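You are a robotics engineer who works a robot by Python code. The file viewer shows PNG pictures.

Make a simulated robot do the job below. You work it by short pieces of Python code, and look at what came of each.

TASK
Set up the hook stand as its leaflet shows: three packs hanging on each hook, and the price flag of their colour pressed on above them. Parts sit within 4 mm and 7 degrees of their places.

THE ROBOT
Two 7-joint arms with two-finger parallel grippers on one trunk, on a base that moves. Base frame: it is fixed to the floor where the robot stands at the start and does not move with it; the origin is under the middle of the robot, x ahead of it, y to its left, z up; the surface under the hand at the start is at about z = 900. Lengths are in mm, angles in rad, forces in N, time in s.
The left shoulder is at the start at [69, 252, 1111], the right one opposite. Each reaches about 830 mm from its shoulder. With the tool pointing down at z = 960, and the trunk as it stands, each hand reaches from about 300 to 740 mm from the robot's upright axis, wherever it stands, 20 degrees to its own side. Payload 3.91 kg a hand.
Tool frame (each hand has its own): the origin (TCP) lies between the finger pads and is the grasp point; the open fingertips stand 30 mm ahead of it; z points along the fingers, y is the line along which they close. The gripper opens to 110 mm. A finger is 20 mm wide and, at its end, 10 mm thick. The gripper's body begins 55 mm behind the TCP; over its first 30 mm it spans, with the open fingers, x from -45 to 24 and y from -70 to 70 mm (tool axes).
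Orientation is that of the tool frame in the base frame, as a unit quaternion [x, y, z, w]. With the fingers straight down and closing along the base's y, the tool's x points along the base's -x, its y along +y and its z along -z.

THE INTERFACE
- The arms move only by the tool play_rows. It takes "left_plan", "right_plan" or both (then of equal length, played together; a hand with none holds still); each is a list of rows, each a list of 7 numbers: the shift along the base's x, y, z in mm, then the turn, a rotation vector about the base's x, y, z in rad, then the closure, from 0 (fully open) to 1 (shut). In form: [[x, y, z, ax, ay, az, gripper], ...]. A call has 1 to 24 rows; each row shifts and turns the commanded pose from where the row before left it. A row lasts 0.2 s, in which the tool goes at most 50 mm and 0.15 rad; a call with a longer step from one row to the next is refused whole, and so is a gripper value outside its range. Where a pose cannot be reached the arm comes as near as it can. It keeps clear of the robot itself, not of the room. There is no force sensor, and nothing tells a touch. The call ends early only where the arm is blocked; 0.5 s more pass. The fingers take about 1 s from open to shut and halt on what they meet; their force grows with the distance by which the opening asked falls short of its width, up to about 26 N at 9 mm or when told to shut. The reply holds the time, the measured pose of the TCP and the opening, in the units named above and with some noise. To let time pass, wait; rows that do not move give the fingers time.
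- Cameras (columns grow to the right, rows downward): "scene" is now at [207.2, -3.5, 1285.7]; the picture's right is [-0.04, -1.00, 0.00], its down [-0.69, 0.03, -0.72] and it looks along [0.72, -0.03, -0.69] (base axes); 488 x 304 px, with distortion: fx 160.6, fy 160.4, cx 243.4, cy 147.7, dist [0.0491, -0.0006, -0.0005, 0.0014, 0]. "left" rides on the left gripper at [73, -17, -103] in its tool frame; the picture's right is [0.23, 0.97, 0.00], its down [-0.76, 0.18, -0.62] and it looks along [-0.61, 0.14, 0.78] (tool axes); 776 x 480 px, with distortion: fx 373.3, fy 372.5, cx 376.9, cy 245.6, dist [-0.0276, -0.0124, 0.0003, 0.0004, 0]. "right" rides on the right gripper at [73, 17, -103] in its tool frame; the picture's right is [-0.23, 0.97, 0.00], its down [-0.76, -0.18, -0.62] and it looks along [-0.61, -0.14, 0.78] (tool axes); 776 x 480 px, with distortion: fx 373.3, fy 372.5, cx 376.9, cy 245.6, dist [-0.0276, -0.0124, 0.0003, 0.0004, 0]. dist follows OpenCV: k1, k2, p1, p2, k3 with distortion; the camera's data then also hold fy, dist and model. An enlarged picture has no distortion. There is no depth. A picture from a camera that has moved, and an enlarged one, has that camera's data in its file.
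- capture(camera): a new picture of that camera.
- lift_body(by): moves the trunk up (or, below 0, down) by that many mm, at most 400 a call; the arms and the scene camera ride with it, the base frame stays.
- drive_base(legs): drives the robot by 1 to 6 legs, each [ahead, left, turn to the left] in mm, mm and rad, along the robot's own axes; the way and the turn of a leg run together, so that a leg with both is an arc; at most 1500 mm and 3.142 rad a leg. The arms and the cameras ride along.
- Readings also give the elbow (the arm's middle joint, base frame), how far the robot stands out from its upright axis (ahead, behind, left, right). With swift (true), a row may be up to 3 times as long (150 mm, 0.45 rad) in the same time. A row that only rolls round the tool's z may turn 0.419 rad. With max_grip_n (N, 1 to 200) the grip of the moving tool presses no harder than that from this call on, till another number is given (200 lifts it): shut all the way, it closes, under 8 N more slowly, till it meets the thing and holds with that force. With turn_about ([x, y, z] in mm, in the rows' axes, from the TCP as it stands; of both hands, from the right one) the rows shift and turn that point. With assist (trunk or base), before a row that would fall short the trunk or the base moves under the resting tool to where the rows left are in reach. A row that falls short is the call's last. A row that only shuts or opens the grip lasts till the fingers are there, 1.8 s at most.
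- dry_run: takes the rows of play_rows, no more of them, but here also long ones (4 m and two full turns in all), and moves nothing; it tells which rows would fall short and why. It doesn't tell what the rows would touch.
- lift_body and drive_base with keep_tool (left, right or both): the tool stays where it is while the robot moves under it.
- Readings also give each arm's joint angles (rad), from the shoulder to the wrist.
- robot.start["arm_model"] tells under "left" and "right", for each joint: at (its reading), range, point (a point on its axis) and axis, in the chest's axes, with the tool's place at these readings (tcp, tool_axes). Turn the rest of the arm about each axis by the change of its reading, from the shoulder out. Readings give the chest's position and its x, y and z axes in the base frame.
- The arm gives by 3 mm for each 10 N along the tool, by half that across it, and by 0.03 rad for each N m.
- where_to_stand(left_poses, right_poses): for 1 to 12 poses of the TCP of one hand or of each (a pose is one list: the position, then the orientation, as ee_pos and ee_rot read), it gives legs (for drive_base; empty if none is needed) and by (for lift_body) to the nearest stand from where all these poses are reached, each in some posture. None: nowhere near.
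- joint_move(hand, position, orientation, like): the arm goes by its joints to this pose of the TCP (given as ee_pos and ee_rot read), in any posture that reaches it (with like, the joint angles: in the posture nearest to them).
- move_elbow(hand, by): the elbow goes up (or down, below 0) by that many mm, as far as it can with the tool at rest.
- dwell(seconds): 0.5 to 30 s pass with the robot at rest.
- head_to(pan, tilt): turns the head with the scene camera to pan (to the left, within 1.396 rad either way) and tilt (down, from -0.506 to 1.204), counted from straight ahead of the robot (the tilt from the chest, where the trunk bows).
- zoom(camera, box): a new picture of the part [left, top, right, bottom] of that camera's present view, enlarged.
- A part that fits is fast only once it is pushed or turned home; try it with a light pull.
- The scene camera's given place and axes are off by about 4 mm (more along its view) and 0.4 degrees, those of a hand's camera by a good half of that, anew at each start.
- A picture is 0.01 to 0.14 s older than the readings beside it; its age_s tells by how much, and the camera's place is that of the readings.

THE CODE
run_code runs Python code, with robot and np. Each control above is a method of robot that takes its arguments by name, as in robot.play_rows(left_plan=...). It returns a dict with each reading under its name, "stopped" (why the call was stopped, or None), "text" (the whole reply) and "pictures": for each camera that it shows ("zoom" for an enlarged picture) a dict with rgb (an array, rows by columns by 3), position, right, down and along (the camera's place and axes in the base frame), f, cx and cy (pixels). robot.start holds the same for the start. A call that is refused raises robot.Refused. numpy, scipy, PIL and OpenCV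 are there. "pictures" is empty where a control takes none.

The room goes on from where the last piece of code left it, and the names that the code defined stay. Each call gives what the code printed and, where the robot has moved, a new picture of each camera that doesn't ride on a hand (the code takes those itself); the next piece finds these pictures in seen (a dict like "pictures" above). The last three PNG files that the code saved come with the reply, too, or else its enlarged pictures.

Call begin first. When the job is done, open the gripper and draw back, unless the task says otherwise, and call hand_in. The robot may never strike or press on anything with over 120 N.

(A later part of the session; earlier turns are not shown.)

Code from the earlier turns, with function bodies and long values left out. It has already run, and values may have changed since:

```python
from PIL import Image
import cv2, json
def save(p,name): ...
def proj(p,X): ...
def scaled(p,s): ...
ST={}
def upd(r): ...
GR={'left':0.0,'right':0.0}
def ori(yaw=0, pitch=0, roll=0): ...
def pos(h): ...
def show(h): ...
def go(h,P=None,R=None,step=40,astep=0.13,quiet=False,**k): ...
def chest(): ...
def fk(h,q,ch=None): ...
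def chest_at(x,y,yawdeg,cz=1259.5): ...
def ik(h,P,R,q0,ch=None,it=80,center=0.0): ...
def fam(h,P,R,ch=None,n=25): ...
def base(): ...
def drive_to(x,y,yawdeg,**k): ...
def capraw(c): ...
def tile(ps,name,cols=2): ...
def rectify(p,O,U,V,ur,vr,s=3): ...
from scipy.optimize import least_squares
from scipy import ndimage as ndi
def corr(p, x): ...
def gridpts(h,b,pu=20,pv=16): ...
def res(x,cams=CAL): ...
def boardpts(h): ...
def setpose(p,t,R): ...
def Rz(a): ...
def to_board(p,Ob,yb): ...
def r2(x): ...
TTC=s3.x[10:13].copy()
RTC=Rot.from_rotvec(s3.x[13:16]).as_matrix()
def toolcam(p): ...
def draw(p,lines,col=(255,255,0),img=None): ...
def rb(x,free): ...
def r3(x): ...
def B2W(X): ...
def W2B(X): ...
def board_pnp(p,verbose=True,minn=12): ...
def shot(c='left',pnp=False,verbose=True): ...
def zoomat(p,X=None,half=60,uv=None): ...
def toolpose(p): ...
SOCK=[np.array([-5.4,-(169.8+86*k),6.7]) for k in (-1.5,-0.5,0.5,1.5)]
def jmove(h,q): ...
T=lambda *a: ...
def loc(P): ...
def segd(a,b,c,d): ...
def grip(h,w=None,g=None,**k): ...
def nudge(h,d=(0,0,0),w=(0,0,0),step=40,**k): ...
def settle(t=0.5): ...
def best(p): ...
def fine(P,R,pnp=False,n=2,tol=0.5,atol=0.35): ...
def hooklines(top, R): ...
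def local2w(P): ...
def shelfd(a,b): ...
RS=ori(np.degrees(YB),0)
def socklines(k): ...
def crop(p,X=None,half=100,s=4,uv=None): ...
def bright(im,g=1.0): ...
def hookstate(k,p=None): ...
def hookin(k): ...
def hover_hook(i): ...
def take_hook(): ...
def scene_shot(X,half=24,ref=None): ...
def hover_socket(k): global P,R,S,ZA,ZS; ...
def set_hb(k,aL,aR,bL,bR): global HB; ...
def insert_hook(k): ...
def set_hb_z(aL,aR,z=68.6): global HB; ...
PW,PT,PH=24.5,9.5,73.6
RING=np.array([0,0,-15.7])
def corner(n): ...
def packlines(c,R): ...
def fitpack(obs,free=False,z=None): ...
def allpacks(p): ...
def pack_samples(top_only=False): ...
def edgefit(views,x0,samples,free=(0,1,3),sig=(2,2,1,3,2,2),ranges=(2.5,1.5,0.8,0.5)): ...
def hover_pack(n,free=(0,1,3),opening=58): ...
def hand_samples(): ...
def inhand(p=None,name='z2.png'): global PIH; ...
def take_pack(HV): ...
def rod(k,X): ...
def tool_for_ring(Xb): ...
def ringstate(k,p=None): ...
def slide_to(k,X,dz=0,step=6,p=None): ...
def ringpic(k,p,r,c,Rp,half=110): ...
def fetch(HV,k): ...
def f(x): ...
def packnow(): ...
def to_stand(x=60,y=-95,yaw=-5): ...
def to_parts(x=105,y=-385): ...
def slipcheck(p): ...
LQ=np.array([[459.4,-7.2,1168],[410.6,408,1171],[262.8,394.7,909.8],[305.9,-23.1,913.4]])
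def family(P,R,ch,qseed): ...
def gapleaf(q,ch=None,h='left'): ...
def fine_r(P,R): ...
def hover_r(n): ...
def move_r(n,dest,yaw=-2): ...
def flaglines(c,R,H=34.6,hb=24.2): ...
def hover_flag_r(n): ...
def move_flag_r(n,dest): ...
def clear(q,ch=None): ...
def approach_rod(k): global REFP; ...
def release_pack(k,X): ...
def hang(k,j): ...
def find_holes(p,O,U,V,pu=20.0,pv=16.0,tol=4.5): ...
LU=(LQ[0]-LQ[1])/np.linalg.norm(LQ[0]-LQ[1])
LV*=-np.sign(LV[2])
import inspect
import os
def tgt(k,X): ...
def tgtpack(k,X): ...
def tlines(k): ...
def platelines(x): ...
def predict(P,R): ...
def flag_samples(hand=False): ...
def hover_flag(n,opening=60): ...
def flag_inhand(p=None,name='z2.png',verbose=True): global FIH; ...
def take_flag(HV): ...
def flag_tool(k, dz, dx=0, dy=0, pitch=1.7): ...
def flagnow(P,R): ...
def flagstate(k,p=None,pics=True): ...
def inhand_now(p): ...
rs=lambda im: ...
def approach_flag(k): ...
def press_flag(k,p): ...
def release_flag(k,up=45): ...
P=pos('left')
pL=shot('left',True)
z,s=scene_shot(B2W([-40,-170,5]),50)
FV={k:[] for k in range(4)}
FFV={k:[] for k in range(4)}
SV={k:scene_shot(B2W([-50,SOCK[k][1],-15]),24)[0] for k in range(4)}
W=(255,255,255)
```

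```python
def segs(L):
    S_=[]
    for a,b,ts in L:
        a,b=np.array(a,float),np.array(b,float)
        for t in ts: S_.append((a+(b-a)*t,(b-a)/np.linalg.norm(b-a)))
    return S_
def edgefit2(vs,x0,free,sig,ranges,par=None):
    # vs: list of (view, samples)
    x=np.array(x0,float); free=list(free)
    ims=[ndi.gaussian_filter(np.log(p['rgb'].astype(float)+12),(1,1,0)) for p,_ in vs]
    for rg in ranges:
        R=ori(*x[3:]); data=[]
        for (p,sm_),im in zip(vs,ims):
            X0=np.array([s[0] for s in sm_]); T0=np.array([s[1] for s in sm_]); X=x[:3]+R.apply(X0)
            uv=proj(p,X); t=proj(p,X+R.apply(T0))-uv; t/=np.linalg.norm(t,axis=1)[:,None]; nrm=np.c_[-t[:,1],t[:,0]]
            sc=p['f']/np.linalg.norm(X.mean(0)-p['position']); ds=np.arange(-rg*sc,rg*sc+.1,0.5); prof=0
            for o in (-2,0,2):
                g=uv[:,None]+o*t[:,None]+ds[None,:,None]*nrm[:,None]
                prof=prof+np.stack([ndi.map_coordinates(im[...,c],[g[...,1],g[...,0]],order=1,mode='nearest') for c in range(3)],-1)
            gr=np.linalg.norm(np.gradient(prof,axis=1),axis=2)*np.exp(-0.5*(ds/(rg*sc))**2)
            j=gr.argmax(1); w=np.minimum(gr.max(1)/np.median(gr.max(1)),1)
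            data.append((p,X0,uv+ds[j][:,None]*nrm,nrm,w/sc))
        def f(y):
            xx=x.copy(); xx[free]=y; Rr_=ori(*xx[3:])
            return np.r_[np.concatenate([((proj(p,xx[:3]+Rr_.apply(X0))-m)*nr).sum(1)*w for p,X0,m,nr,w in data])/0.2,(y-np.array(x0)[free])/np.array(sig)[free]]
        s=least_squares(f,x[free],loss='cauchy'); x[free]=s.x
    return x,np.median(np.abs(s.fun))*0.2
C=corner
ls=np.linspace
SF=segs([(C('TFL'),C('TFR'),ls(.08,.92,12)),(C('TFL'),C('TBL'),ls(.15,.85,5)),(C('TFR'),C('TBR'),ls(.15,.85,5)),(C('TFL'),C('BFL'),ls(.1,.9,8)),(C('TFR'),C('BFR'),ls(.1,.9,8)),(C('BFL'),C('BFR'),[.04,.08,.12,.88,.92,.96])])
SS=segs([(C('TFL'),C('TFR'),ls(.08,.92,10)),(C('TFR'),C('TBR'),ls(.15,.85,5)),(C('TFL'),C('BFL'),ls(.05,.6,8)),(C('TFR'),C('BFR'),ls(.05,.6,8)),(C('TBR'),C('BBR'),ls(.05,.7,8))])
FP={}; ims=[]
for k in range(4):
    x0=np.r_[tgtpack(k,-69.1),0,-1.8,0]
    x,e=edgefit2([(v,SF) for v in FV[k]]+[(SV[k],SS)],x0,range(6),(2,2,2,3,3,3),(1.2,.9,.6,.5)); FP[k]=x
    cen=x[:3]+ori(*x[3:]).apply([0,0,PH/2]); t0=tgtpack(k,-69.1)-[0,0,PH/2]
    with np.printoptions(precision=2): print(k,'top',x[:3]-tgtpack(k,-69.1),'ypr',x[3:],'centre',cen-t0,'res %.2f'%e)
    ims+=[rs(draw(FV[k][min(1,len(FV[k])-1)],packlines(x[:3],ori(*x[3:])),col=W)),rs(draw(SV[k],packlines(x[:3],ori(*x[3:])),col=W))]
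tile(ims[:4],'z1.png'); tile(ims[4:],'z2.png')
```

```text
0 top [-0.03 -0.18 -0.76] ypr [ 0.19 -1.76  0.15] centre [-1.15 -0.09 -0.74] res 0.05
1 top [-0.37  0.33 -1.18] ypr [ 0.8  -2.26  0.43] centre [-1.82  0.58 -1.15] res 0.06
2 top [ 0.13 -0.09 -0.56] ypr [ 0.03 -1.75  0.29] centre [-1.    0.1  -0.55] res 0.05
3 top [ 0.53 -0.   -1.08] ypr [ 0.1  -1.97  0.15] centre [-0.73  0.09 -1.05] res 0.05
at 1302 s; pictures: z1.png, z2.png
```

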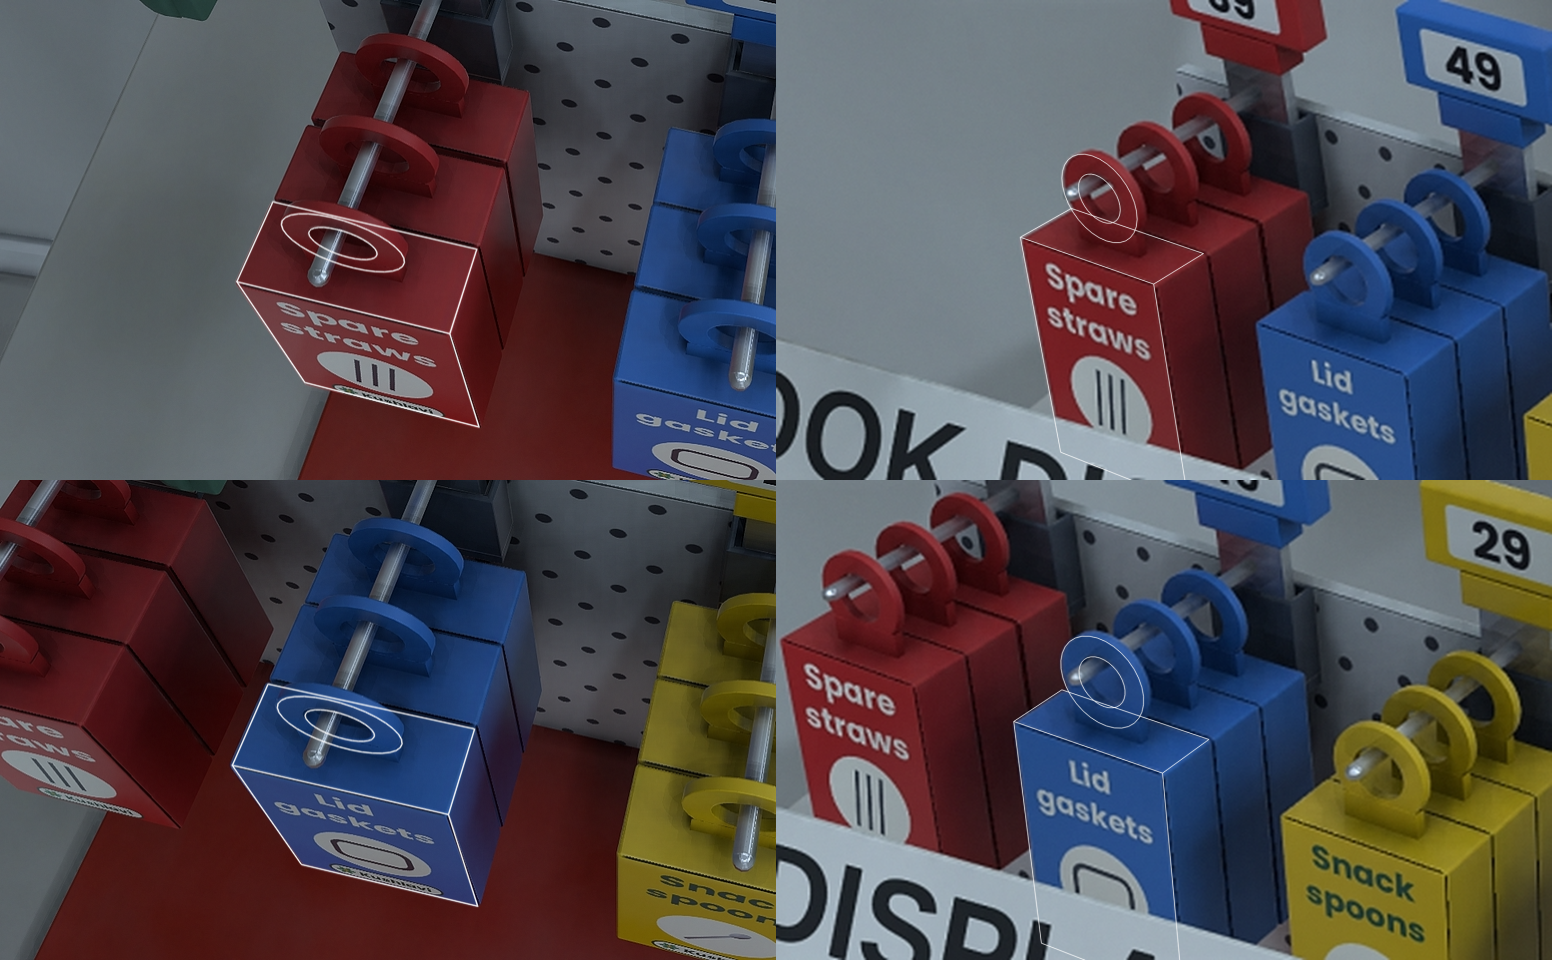

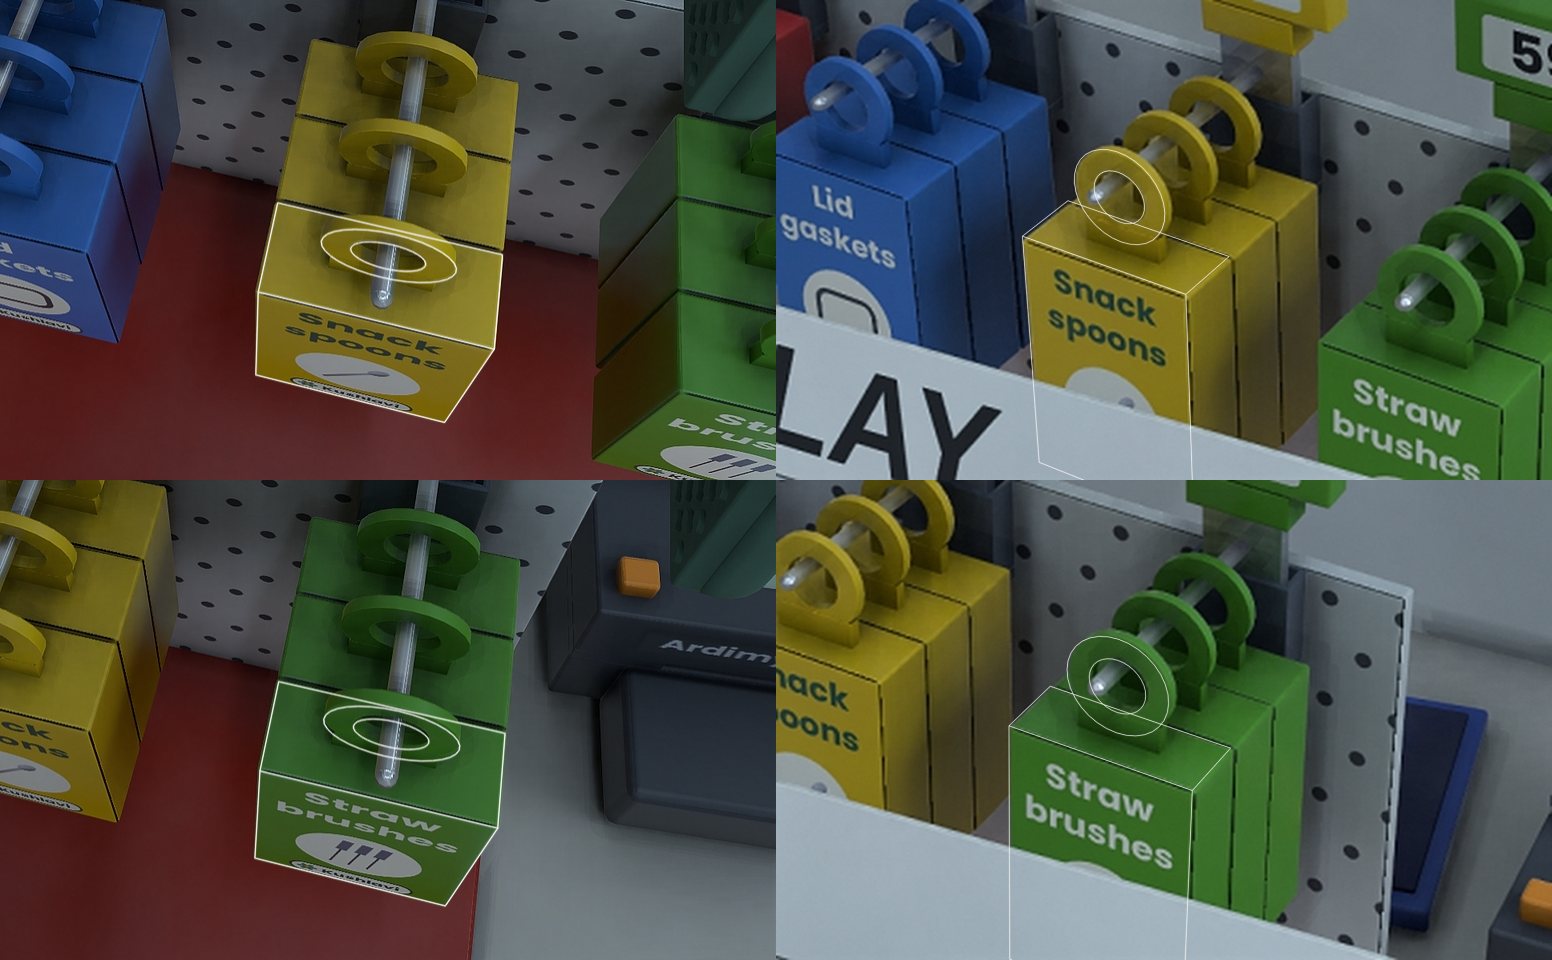

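```python
s=shot('scene')
nL=np.cross(LU,LV); 
print(json.load(open('pics/002_zoom.json')))
Xf=LQ[1]+(LQ[0]-LQ[1])*0.62+(LQ[2]-LQ[1])*0.76; print(Xf,proj(s,Xf))
res=[]
for fn in sorted(os.listdir('pics')):
    if not fn.endswith('.json'): continue
    j=json.load(open('pics/'+fn))
    try:
        c=np.array(j['position']); d=Xf-c; z=d@np.array(j['along'])
        if z<=0: continue
        u=j['f']*(d@np.array(j['right']))/z+j['cx']; v=j['f']*(d@np.array(j['down']))/z+j['cy']
        w,h=Image.open('pics/'+fn[:-5]+'.png').size
        if 0<u<w and 0<v<h: res.append((round(j['f']/z,2),fn,round(u),round(v)))
    except Exception as e: pass
print(sorted(res)[::-1][:10])
```

```text
{'position': [207.2, -3.5, 1285.7], 'right': [-0.041, -0.9992, 0.0], 'down': [-0.69, 0.0283, -0.7233], 'along': [0.7226, -0.0296, -0.6906], 'f': 247.5, 'cx': 369.2, 'cy': 95.9, 'age_s': 0.046}
[328.5 140.5 970.6] [[215.5 247.1]]
[(np.float64(3.38), '1687_zoom.json', 229, 147), (np.float64(2.86), '013_zoom.json', 227, 184), (np.float64(1.85), '014_zoom.json', 454, 262), (np.float64(1.37), '011_zoom.json', 208, 151), (np.float64(0.82), '002_zoom.json', 247, 218), (np.float64(0.54), '023_scene.json', 236, 267), (np.float64(0.54), '022_scene.json', 236, 267), (np.float64(0.53), '001_scene.json', 164, 227), (np.float64(0.53), '000_scene.json', 164, 227), (np.float64(0.48), '008_scene.json', 237, 203)]
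at 1302 s; pictures: none, as the robot has not moved
```

```python
go('left',[570,300,1270],RS,quiet=True); print(clear(ST['left_joint angles']))
upd(robot.head_to(pan=0.7,tilt=0.8)); s=shot('scene')
zs=[zoomat(s,Xf+[6,0,10],26) for i in range(6)]
zz=dict(zs[0]); zz['rgb']=np.mean([z['rgb'] for z in zs],0).astype('u1')
print(zz['f'],zz['rgb'].shape)
LU_=(LQ[0]-LQ[1]); LU_/=np.linalg.norm(LU_); LV_=(LQ[2]-LQ[1])+(LQ[3]-LQ[0]); LV_-=LU_*(LV_@LU_); LV_/=np.linalg.norm(LV_)
RI=rectify(zz,Xf,LU_,LV_,(-55,55),(-60,45),s=12)
Image.fromarray(np.clip(RI.astype(float)*1.5,0,255).astype('u1')).save('z1.png')
```

```text
leaf 178/173/193 shelf 212
1511.1 (308, 488, 3)
at 1304 s; pictures: scene, z1.png
```

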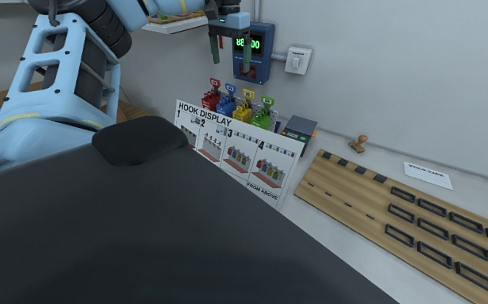

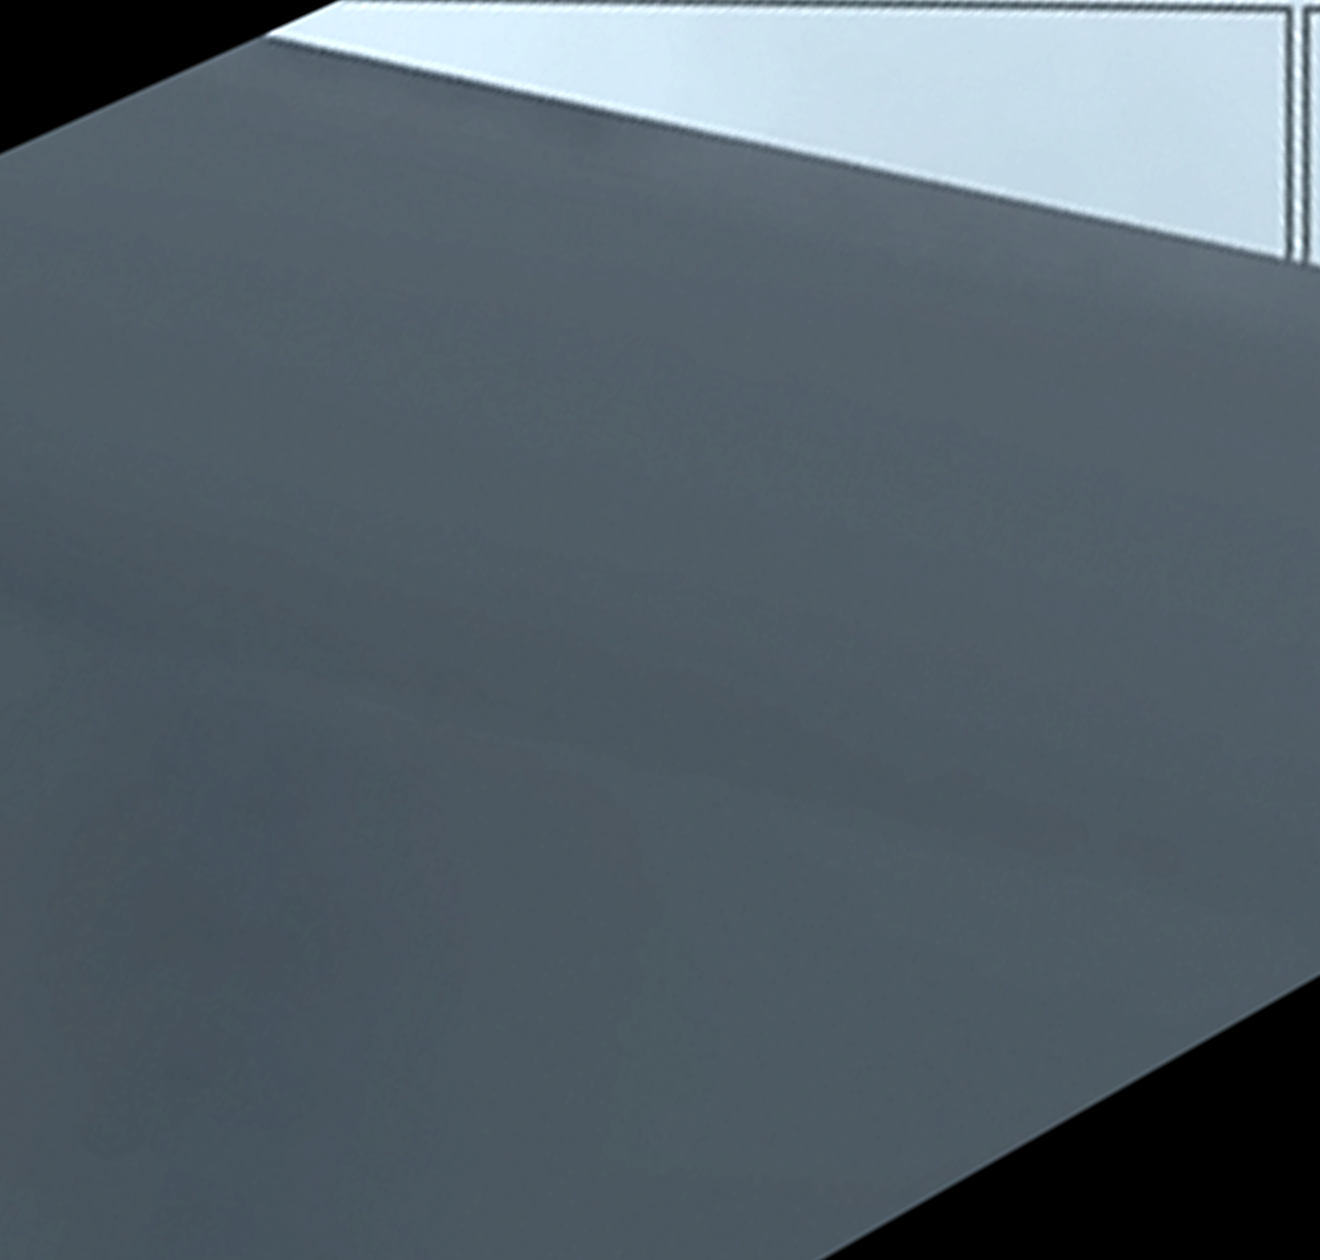

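```python
upd(robot.head_to(pan=0.4,tilt=0.55)); s=shot('scene')
zs=[zoomat(s,Xf+[4,0,6],34) for i in range(6)]
zz=dict(zs[0]); zz['rgb']=np.mean([z['rgb'] for z in zs],0).astype('u1')
RI=rectify(zz,Xf,LU_,LV_,(-55,55),(-50,45),s=12)
Image.fromarray(np.clip(RI.astype(float)*1.5,0,255).astype('u1')).save('z1.png')
```

```text
at 1306 s; pictures: scene, z1.png
```

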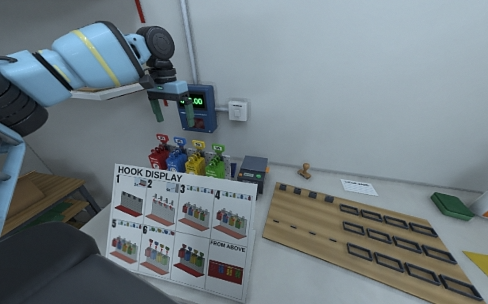

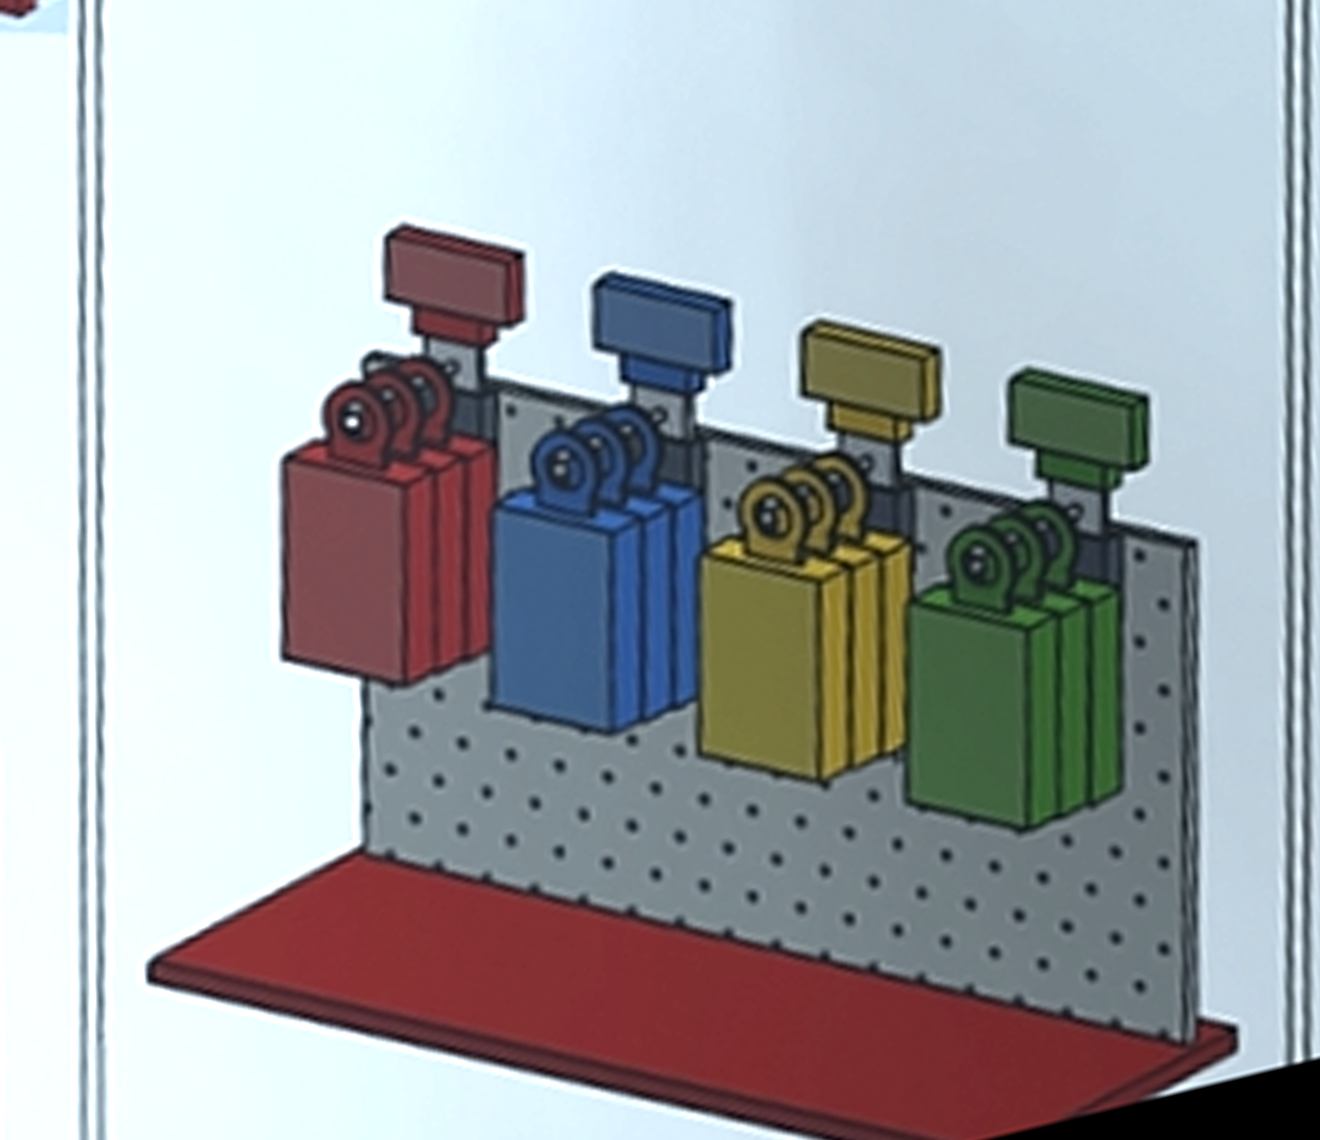

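```python
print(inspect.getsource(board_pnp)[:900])
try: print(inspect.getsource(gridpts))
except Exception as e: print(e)
a=scene_shot(B2W([0,-320,-20]),14)[0] if False else None
v=FV[3][2]; vv=FFV[3][1]
upd(robot.head_to(pan=0.6,tilt=0.55))
zc,s_=scene_shot(B2W([0,-310,-25]),22)
G_=rectify(zc,B2W([0,0,0]),B2W([0,-1,0])-B2W([0,0,0]),np.array([0,0,-1.]),(280,360),(-20,70),s=10).copy()
for yy_ in range(280,361,10): cv2.line(G_,((yy_-280)*10,0),((yy_-280)*10,900),(255,255,0),1); cv2.putText(G_,str(-yy_),((yy_-280)*10+2,12),0,.45,(255,255,0))
for zz_ in range(-20,71,10): cv2.line(G_,(0,(zz_+20)*10),(800,(zz_+20)*10),(255,255,0),1); cv2.putText(G_,str(-zz_),(2,(zz_+20)*10+14),0,.45,(255,255,0))
Image.fromarray(G_).save('z2.png')
```

```text
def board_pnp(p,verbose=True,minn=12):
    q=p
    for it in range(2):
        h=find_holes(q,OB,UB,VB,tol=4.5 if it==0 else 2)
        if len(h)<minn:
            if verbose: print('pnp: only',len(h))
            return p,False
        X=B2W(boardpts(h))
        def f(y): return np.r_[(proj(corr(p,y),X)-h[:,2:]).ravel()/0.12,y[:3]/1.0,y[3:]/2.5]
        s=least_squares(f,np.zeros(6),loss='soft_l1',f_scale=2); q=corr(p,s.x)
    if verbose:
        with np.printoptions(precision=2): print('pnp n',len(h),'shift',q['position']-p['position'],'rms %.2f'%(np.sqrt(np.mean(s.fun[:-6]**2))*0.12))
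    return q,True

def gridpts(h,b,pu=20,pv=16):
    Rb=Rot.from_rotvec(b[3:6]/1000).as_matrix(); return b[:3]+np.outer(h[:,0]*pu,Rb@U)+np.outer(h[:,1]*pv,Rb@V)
at 1307 s; pictures: scene, z2.png
```

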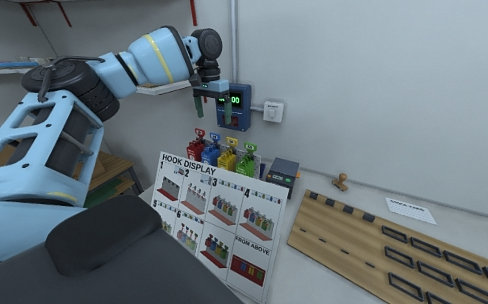

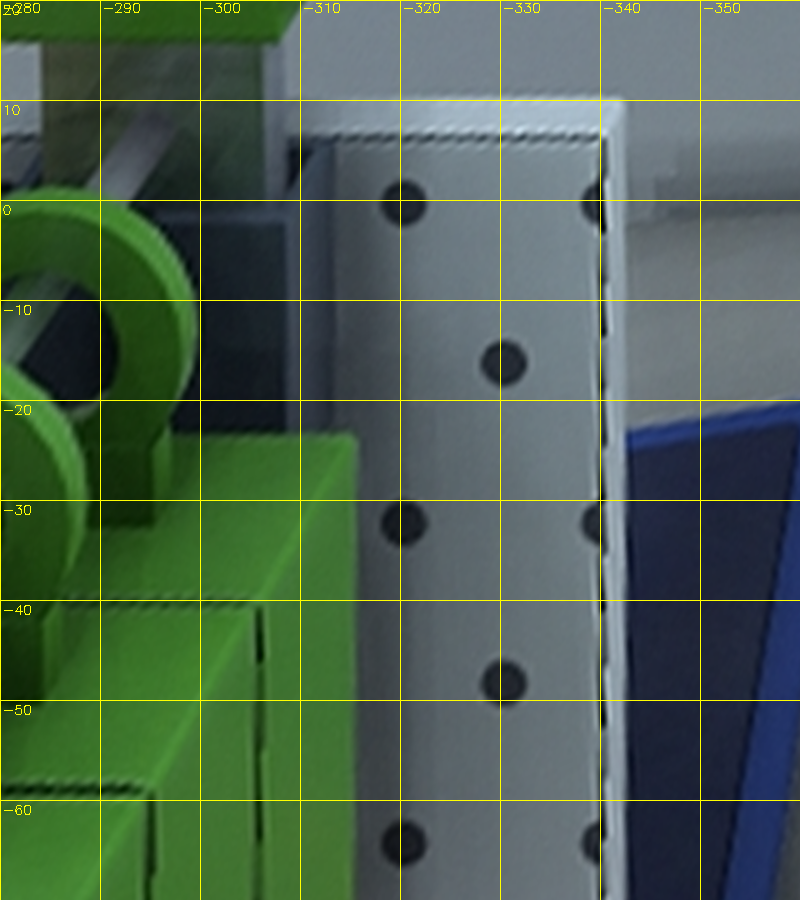

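```python
g=cv2.cvtColor(RI,cv2.COLOR_RGB2GRAY).astype(float)
dog=ndi.gaussian_filter(g,9)-ndi.gaussian_filter(g,3)
# holes
H_=[]
for r_ in range(0,11):
    for c_ in range(0,17):
        Y=-320+20*c_-(10 if r_%2 else 0); Z=-16*r_
        u=1140+(-320-Y)*2.41; v=555+(-320-Y)*.558-2.7*Z
        if Y>-5 or not(r_>=8 and r_<=10 or Y<=-330 or (Y==-320 and r_ in(0,4,6))): continue
        w=dog[int(v)-8:int(v)+9,int(u)-8:int(u)+9]; i,j=np.unravel_index(w.argmax(),w.shape)
        if w.max()<8 or min(i,j)<2 or max(i,j)>14: continue
        ww=np.maximum(w-w.max()*.5,0); yy_,xx_=np.mgrid[:17,:17]
        H_.append([Y,Z,int(u)-8+(ww*xx_).sum()/ww.sum(),int(v)-8+(ww*yy_).sum()/ww.sum()])
H_=np.array(H_); A_=np.c_[H_[:,:2],np.ones(len(H_))]
sol_=least_squares(lambda m:(A_@m.reshape(3,2)-H_[:,2:]).ravel(),np.array([-2.41,-.558,0,-2.7,369,376.]),loss='cauchy'); M=sol_.x.reshape(3,2)
with np.printoptions(precision=3): print(len(H_),M,np.median(np.abs(sol_.fun)))
dark=ndi.gaussian_filter(np.log(g+5),6)-ndi.gaussian_filter(np.log(g+5),1.5)
def iso(P,ex): P=np.atleast_2d(P); return P[:,1:]@M[:2]+M[2]+np.outer(P[:,0],ex)
def model(y):
    ex=y[:2]; zs_=y[2:5]; zf=y[5]; dy=y[6]; L=[]
    for k in range(4):
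        Yc=SOCK[k][1]+dy
        for j in range(3):
            xf=-39.0-20*j; z=zs_[j]; h=y[7]
            L+=[[(xf,Yc-24.5,z),(xf,Yc-24.5,z-h)],[(xf,Yc-24.5,z),(xf+19.6,Yc-24.5,z)],[(xf,Yc-24.5,z-h),(xf+19.6,Yc-24.5,z-h)]] if (k==3 or j>0) else []
            if j==2: L+=[[(xf,Yc-24.5,z),(xf,Yc+24.5,z)],[(xf,Yc-24.5,z-h),(xf,Yc+24.5,z-h)],[(xf,Yc+24.5,z),(xf,Yc+24.5,z-h)],[(xf,Yc+24.5,z),(xf+19.6,Yc+24.5,z)]]
        a,b,w,hb=-10.2,-1.0,y[8],y[9]
        L+=[[(a,Yc+w,zf),(a,Yc-w,zf)],[(b,Yc+w,zf),(b,Yc-w,zf)],[(a,Yc+w,zf-hb),(a,Yc-w,zf-hb)],[(a,Yc+w,zf),(a,Yc+w,zf-hb)],[(a,Yc-w,zf),(a,Yc-w,zf-hb)],[(b,Yc-w,zf),(b,Yc-w,zf-hb)],[(a,Yc+13.7,zf-y[10]),(a,Yc-13.7,zf-y[10])]]
    return [iso(np.array(l,float),ex) for l in L]
from scipy.optimize import minimize
def cost(y):
    t=np.linspace(.1,.9,12)[:,None]; s=0
    for l in model(y):
        q=l[0]+(l[1]-l[0])*t; s-=ndi.map_coordinates(dark,[q[:,1],q[:,0]],order=1).mean()*np.linalg.norm(l[1]-l[0])**.5
    return s
# X direction from the base's left edge
pts_=[]
for u in range(170,350,6):
    v0=850+(365-u)*.535; col=ndi.map_coordinates(dark,[np.arange(v0-8,v0+8,.25),np.full(64,u)],order=1); pts_.append((u,v0-8+col.argmax()*.25))
sl=-np.polyfit(*np.array(pts_).T,1)[0]; print('slope',sl)
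y0=np.array([1.5,-1.5*sl,-6,-4.5,-3,57.6,0,73.6,25,24.2,34.6])
def c2(y): y=y.copy(); y[1]=-y[0]*sl; return cost(y)
sol_=minimize(c2,y0,method='Powell',bounds=[(v-d,v+d) for v,d in zip(y0,[.04,.01,1.6,1.6,1.6,1.5,1.2,1.5,1,1.2,1.5])]); yI=sol_.x; yI[1]=-yI[0]*sl
with np.printoptions(precision=2): print(yI)
im=np.clip(RI.astype(float)*1.5,0,255).astype('u1').copy()
for l in model(yI): cv2.polylines(im,[np.round(l*16).astype(np.int32)],False,(255,255,255),1,cv2.LINE_AA,4)
for h_ in H_: cv2.circle(im,tuple(np.round(iso([0,h_[0],h_[1]],yI[:2])[0]).astype(int)),8,(255,255,0),1)
Image.fromarray(im[200:1060,260:1240]).resize((1470,1290),Image.BICUBIC).save('z1.png')
```

```text
56 [[ -2.417  -0.56 ]
 [  0.001  -2.691]
 [365.788 376.189]] 0.10401370356078132
slope 0.5316536892843879
[ 1.5  -0.8  -6.55 -5.   -3.36 59.1   0.63 74.59 24.66 24.   33.68]
at 1307 s; pictures: z1.png
```

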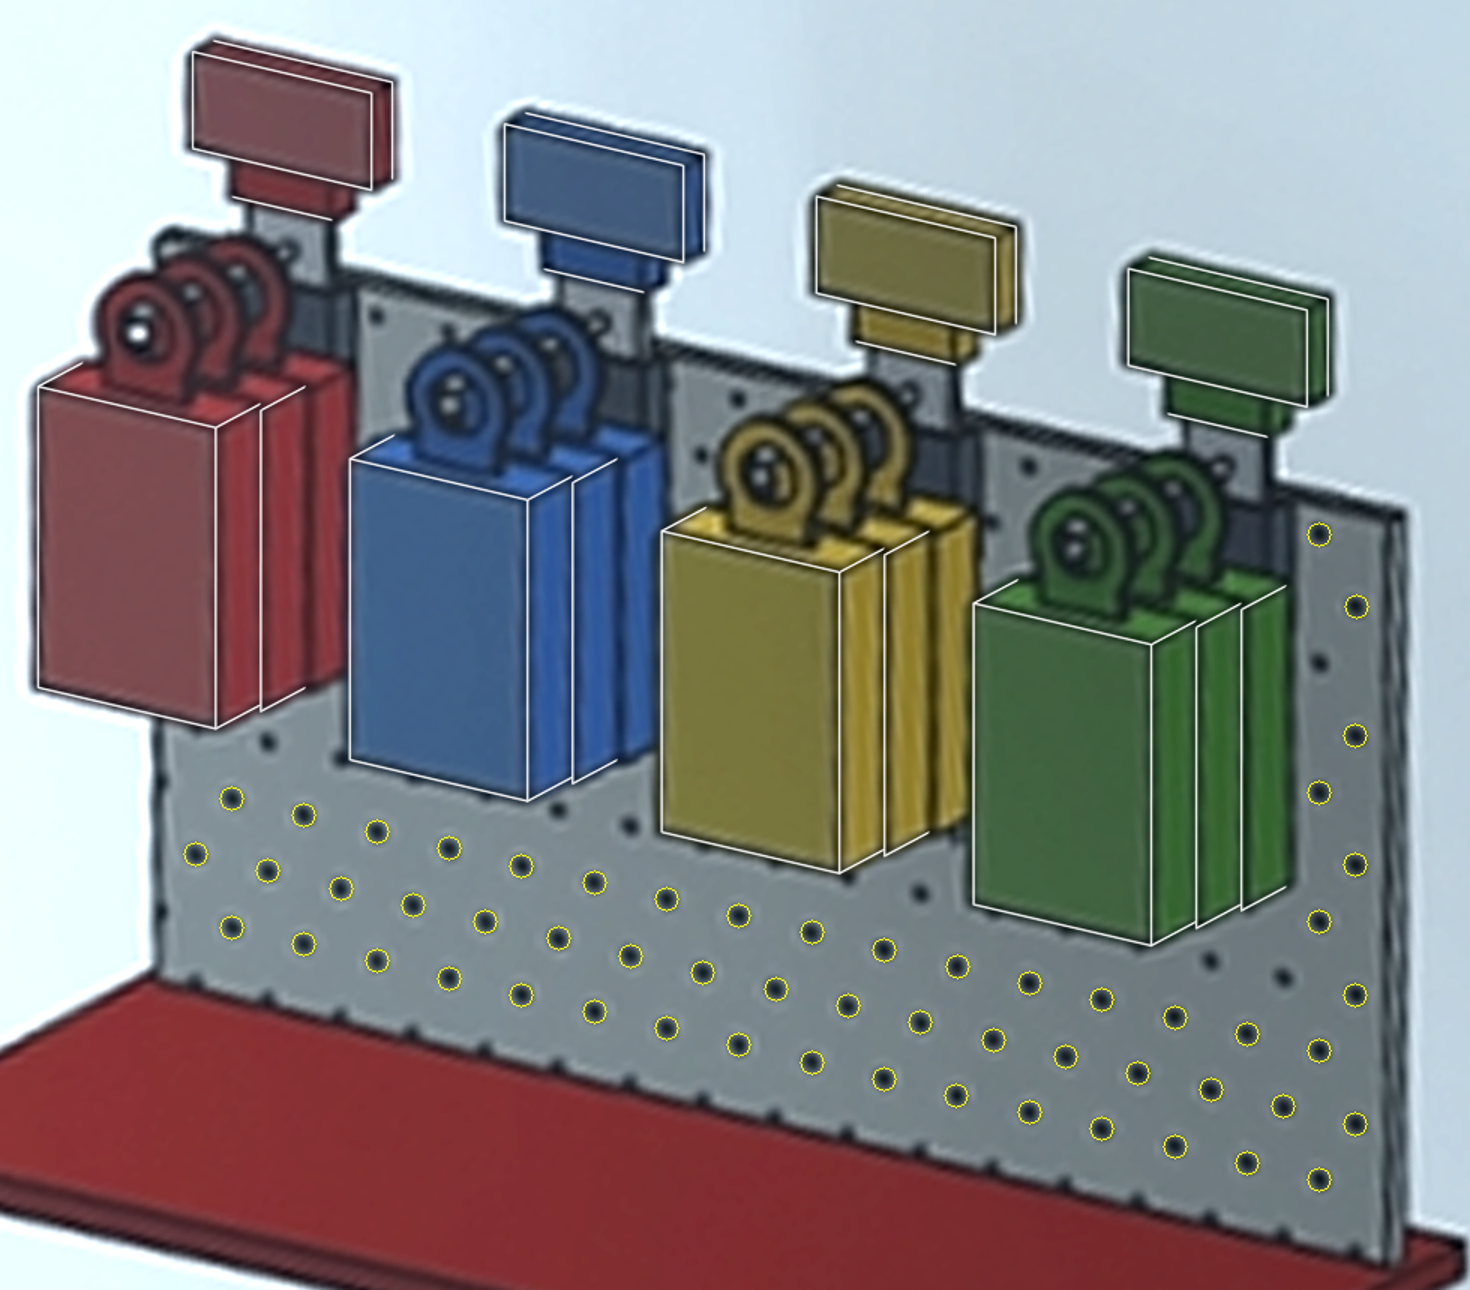

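```python
def ring_samples():
    S_=[]
    for t in np.linspace(np.radians(-170),np.radians(-10),14):
        S_.append((np.array([1.5,13.5*np.cos(t),RING[2]+13.5*np.sin(t)]),np.array([0,-np.sin(t),np.cos(t)])))
    return S_
def ring_back():
    return [(np.array([-1.5,13.5*np.cos(t),RING[2]+13.5*np.sin(t)]),np.array([0,-np.sin(t),np.cos(t)])) for t in np.linspace(np.radians(-125),np.radians(-55),8)]
SR_=ring_samples()+ring_back()+segs([(C('TFL'),C('TBL'),ls(.2,.8,4)),(C('TFR'),C('TBR'),ls(.2,.8,4))])
XN=(-29.1,-49.1,-69.1)
def fit_stack(k,views,init=None):
    out=[]
    for j in range(3):
        x0=np.r_[tgtpack(k,XN[j])+[0 if init is None else init[j],0,-0.8],0,-1.8,0]
        x,e=edgefit2([(v,SR_) for v in views],x0,(0,1,3),(2,2,2,2,3,3),(1.4,1,.6,.5)); out.append(x)
        with np.printoptions(precision=2): print(k,j,'top offset',(x[:3]-tgtpack(k,XN[j]))[:2],'yaw %.1f'%x[3],'res %.2f'%e)
    return out
def stlines(xs):
    L=[]
    for x in xs:
        R=ori(*x[3:]); L+=[x[:3]+R.apply(np.array([corner(n) for n in 'TFL TFR TBR TBL TFL'.split()]))]+packlines(x[:3],R)[2:]
    return L
STK={k:fit_stack(k,FV[k]) for k in range(4)}
tile([rs(draw(FV[k][[0,0,1,1][k]],stlines(STK[k]),col=W)) for k in range(4)],'z1.png')
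```

```text
0 0 top offset [1.53 0.35] yaw 0.4 res 0.03
0 1 top offset [0.12 0.19] yaw 0.3 res 0.06
0 2 top offset [-0.06 -0.06] yaw 0.1 res 0.08
1 0 top offset [-0.19  0.88] yaw 1.0 res 0.07
1 1 top offset [-0.1   0.78] yaw 0.6 res 0.07
1 2 top offset [-0.35  0.74] yaw 1.3 res 0.08
2 0 top offset [ 0.68 -0.02] yaw -0.3 res 0.09
2 1 top offset [0.35 0.08] yaw 0.0 res 0.09
2 2 top offset [ 0.1  -0.13] yaw -0.3 res 0.10
3 0 top offset [ 0.98 -0.02] yaw 0.1 res 0.07
3 1 top offset [0.73 0.1 ] yaw 0.3 res 0.07
3 2 top offset [1.11 0.23] yaw 0.6 res 0.11
at 1307 s; pictures: z1.png
```

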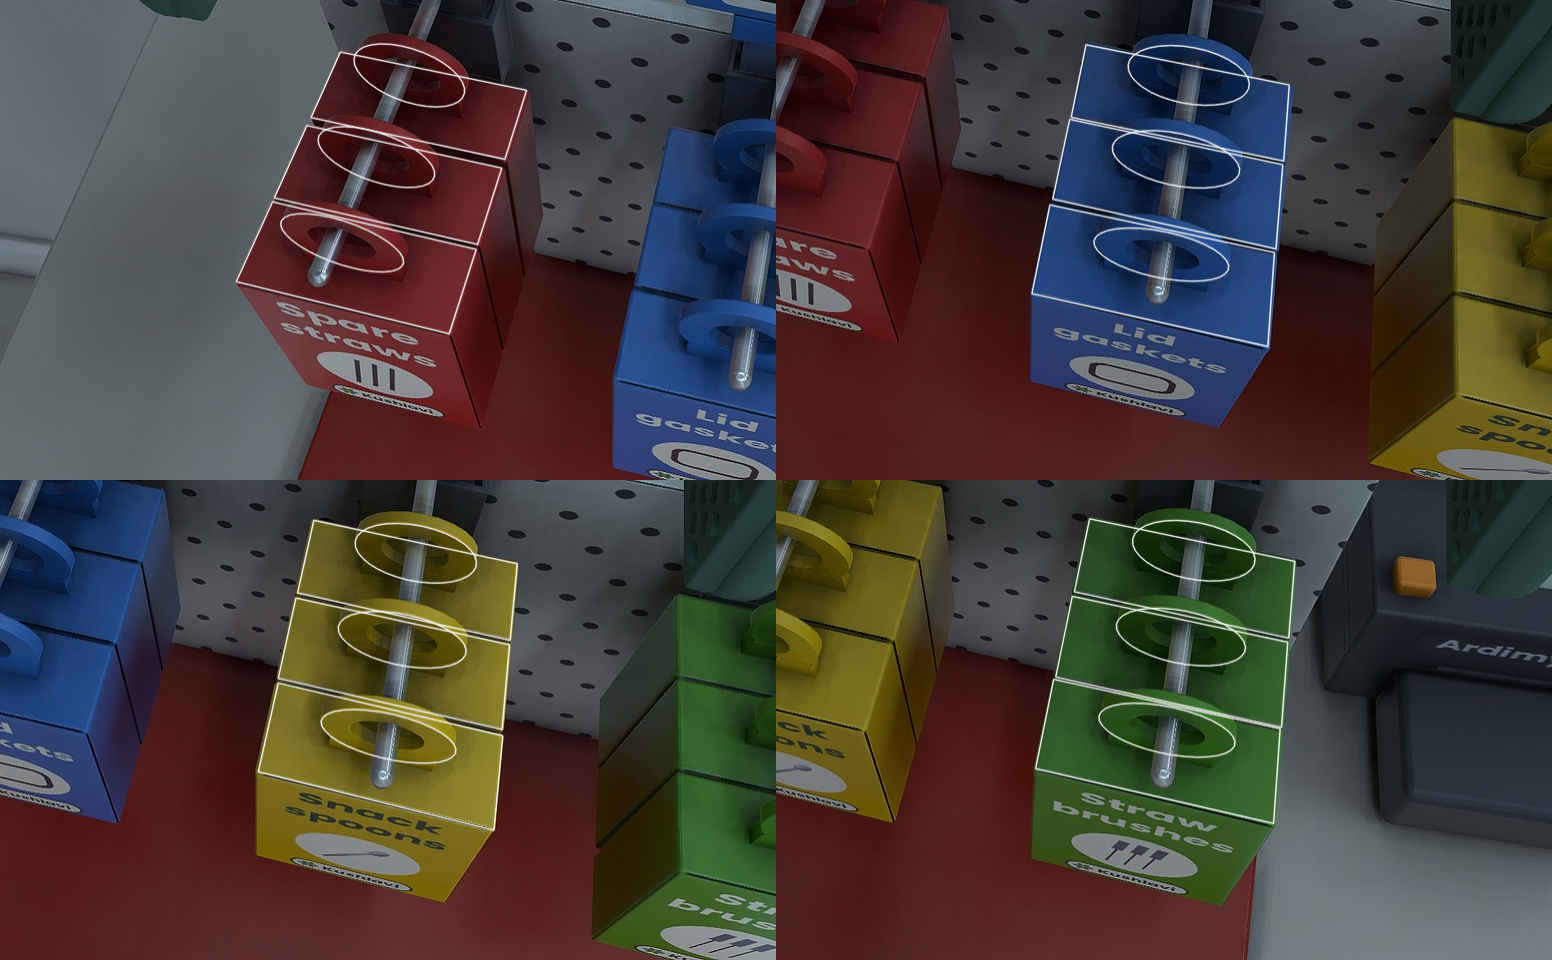

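```python
RP=ori(-0.08,8,0); k=1
mid=(STK[1][0][:3]+STK[1][1][:3])/2
tip=mid+[0.8,0,-12]; GP=tip-RP.apply([0,0.5,30]); print(GP)
GR['left']=1-57/110
go('left',[GP[0]-5,GP[1],1215],RP,quiet=True); grip('left',57)
go('left',GP+[-3,0,45],RP,quiet=True,step=20); p=fine(GP+[0,0,45],RP,pnp=True,n=2); show('left')
def body_gap(P,R):
    # lowest height of the gripper body's underside over the flags' tops
    g=np.array([[x,0,-55] for x in np.linspace(-45,24,70)]); Wp=P+R.apply(g); m=(Wp[:,0]>B2W([-13,0,0])[0])&(Wp[:,0]<B2W([-1,0,0])[0])
    return (Wp[m,2].min()-B2W([0,0,60])[2]) if m.any() else None
print('body above flag at grip',body_gap(GP,RP))
fl=[GP+RP.apply(np.array([[a,s*b+.5,30] for a,b in((10,28.5),(10,38.5),(-10,38.5),(-10,28.5),(10,28.5))],float)) for s in(1,-1)]
a=zoomat(p,mid,160); b=scene_shot(mid+[0,0,35],36)[0]
tile([rs(draw(a,stlines(STK[1])+fl)),rs(b['rgb'])],'z1.png')
```

```text
[ 597.1  358.5 1097. ]
fine: err [0.46 0.26 0.3 ] ang [-0.04  0.09 -0.06] pnp True clear leaf 144/89/86 shelf 167
left pos [ 597.2  357.9 1142.3] ypr [-0.1  7.9  0.1] gap 57.1 elbow [ 270.   427.2 1314.3] q [2.11, 1.12, -1.94, 1.38, 1.7, -1.47, 0.32]
body above flag at grip 9.778782162444713
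at 1311 s; pictures: scene, z1.png
```

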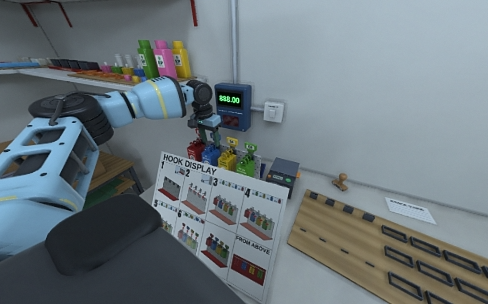

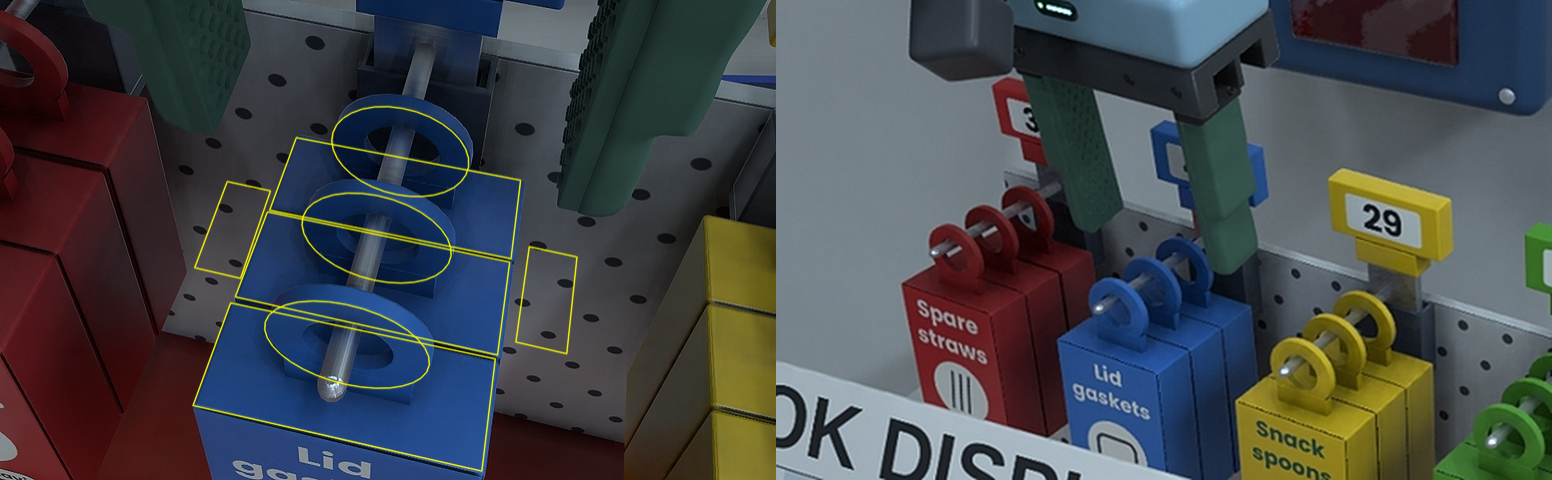

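```python
nudge('left',[-0.4,-0.2,-33],step=11); settle(); p=shot('left',True); P,R=best(p); print(P-GP,clear(ST['left_joint angles']),body_gap(P,R))
b=scene_shot(mid+[0,0,45],34)[0]; tile([rs(p['rgb']),rs(b['rgb'])],'z1.png')
```

```text
pnp n 15 shift [-0.31 -0.38  0.98] rms 0.13
[ 0.  -0.2 12.2] leaf 137/66/67 shelf 165 21.977412342127536
at 1313 s; pictures: scene, z1.png
```

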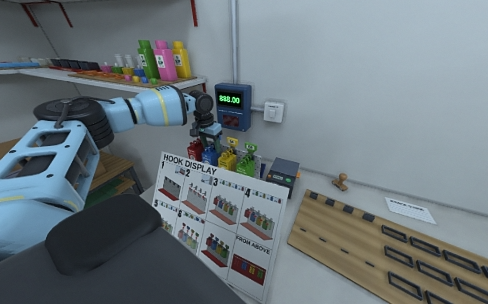

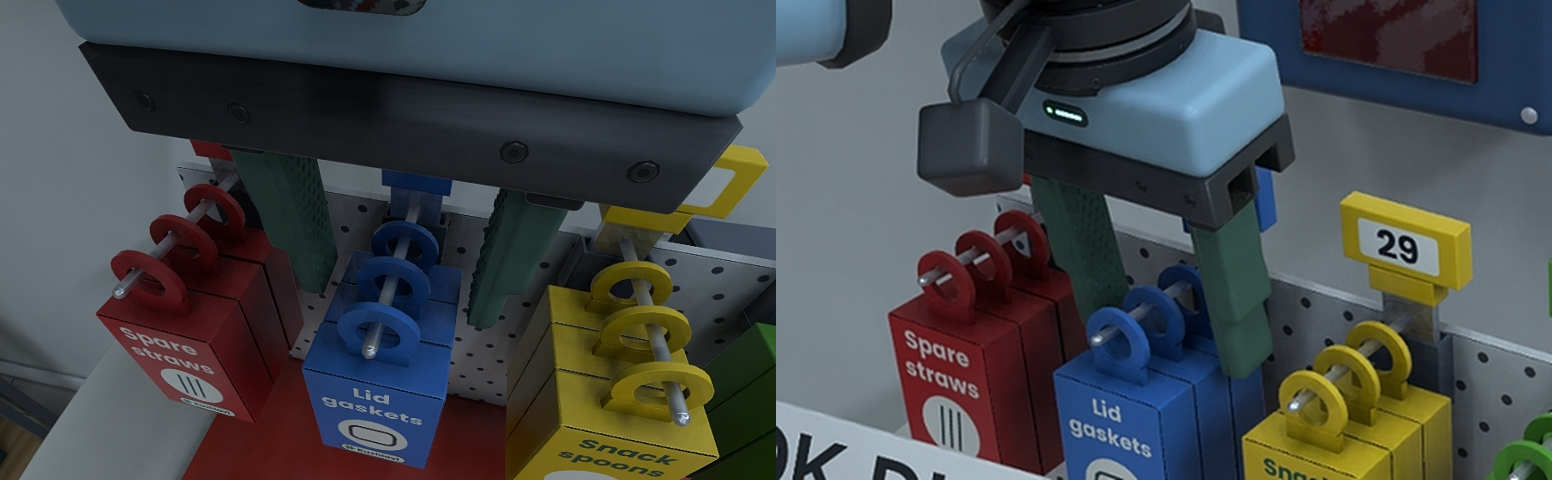

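```python
def look_stack(k,init=None,name='z1.png'):
    p=shot('left',True,False); P,R=best(p); q=setpose(p,P+R.apply(TTC),R.as_matrix()@RTC)
    a=zoomat(q,B2W([-50,SOCK[k][1],0]),150); print('pnp',p['pnp'],'tool',np.round(P,1).tolist(),'gap',ST['left_finger_gap'])
    xs=fit_stack(k,[a],init); b=scene_shot(B2W([-50,SOCK[k][1],0]),26)[0]
    tile([rs(draw(a,stlines(xs))),rs(b['rgb'])],name); return xs,P
nudge('left',[0,0,-11],step=4); settle(); xs0,P0=look_stack(1,name='z2.png'); print(clear(ST['left_joint angles']))
grip('left',g=1,max_grip_n=10); settle(); xs1,P1=look_stack(1,name='z3.png')
if 47<ST['left_finger_gap']<51:
    nudge('left',[0,0,0.5]); nudge('left',[1.6,0,0],step=0.8); settle(); xs2,P2=look_stack(1,[1.4,1.5,-0.3])
```

```text
pnp True tool [597.6, 359.2, 1098.6] gap 57.1
1 0 top offset [0.65 0.57] yaw 0.0 res 0.06
1 1 top offset [0.26 0.5 ] yaw -0.3 res 0.07
1 2 top offset [-0.31  0.34] yaw -0.3 res 0.05
leaf 134/59/63 shelf 164
pnp True tool [597.6, 359.2, 1098.6] gap 49.4
1 0 top offset [1.05 1.35] yaw -0.4 res 0.08
1 1 top offset [0.53 1.17] yaw -0.2 res 0.06
1 2 top offset [-0.25  0.48] yaw 0.0 res 0.05
pnp True tool [599.0, 358.8, 1098.4] gap 49.4
1 0 top offset [2.25 0.91] yaw -0.3 res 0.06
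1 1 top offset [1.79 0.77] yaw -0.3 res 0.06
1 2 top offset [-0.24  0.51] yaw 0.0 res 0.03
at 1317 s; pictures: scene, z2.png, z3.png, z1.png
```

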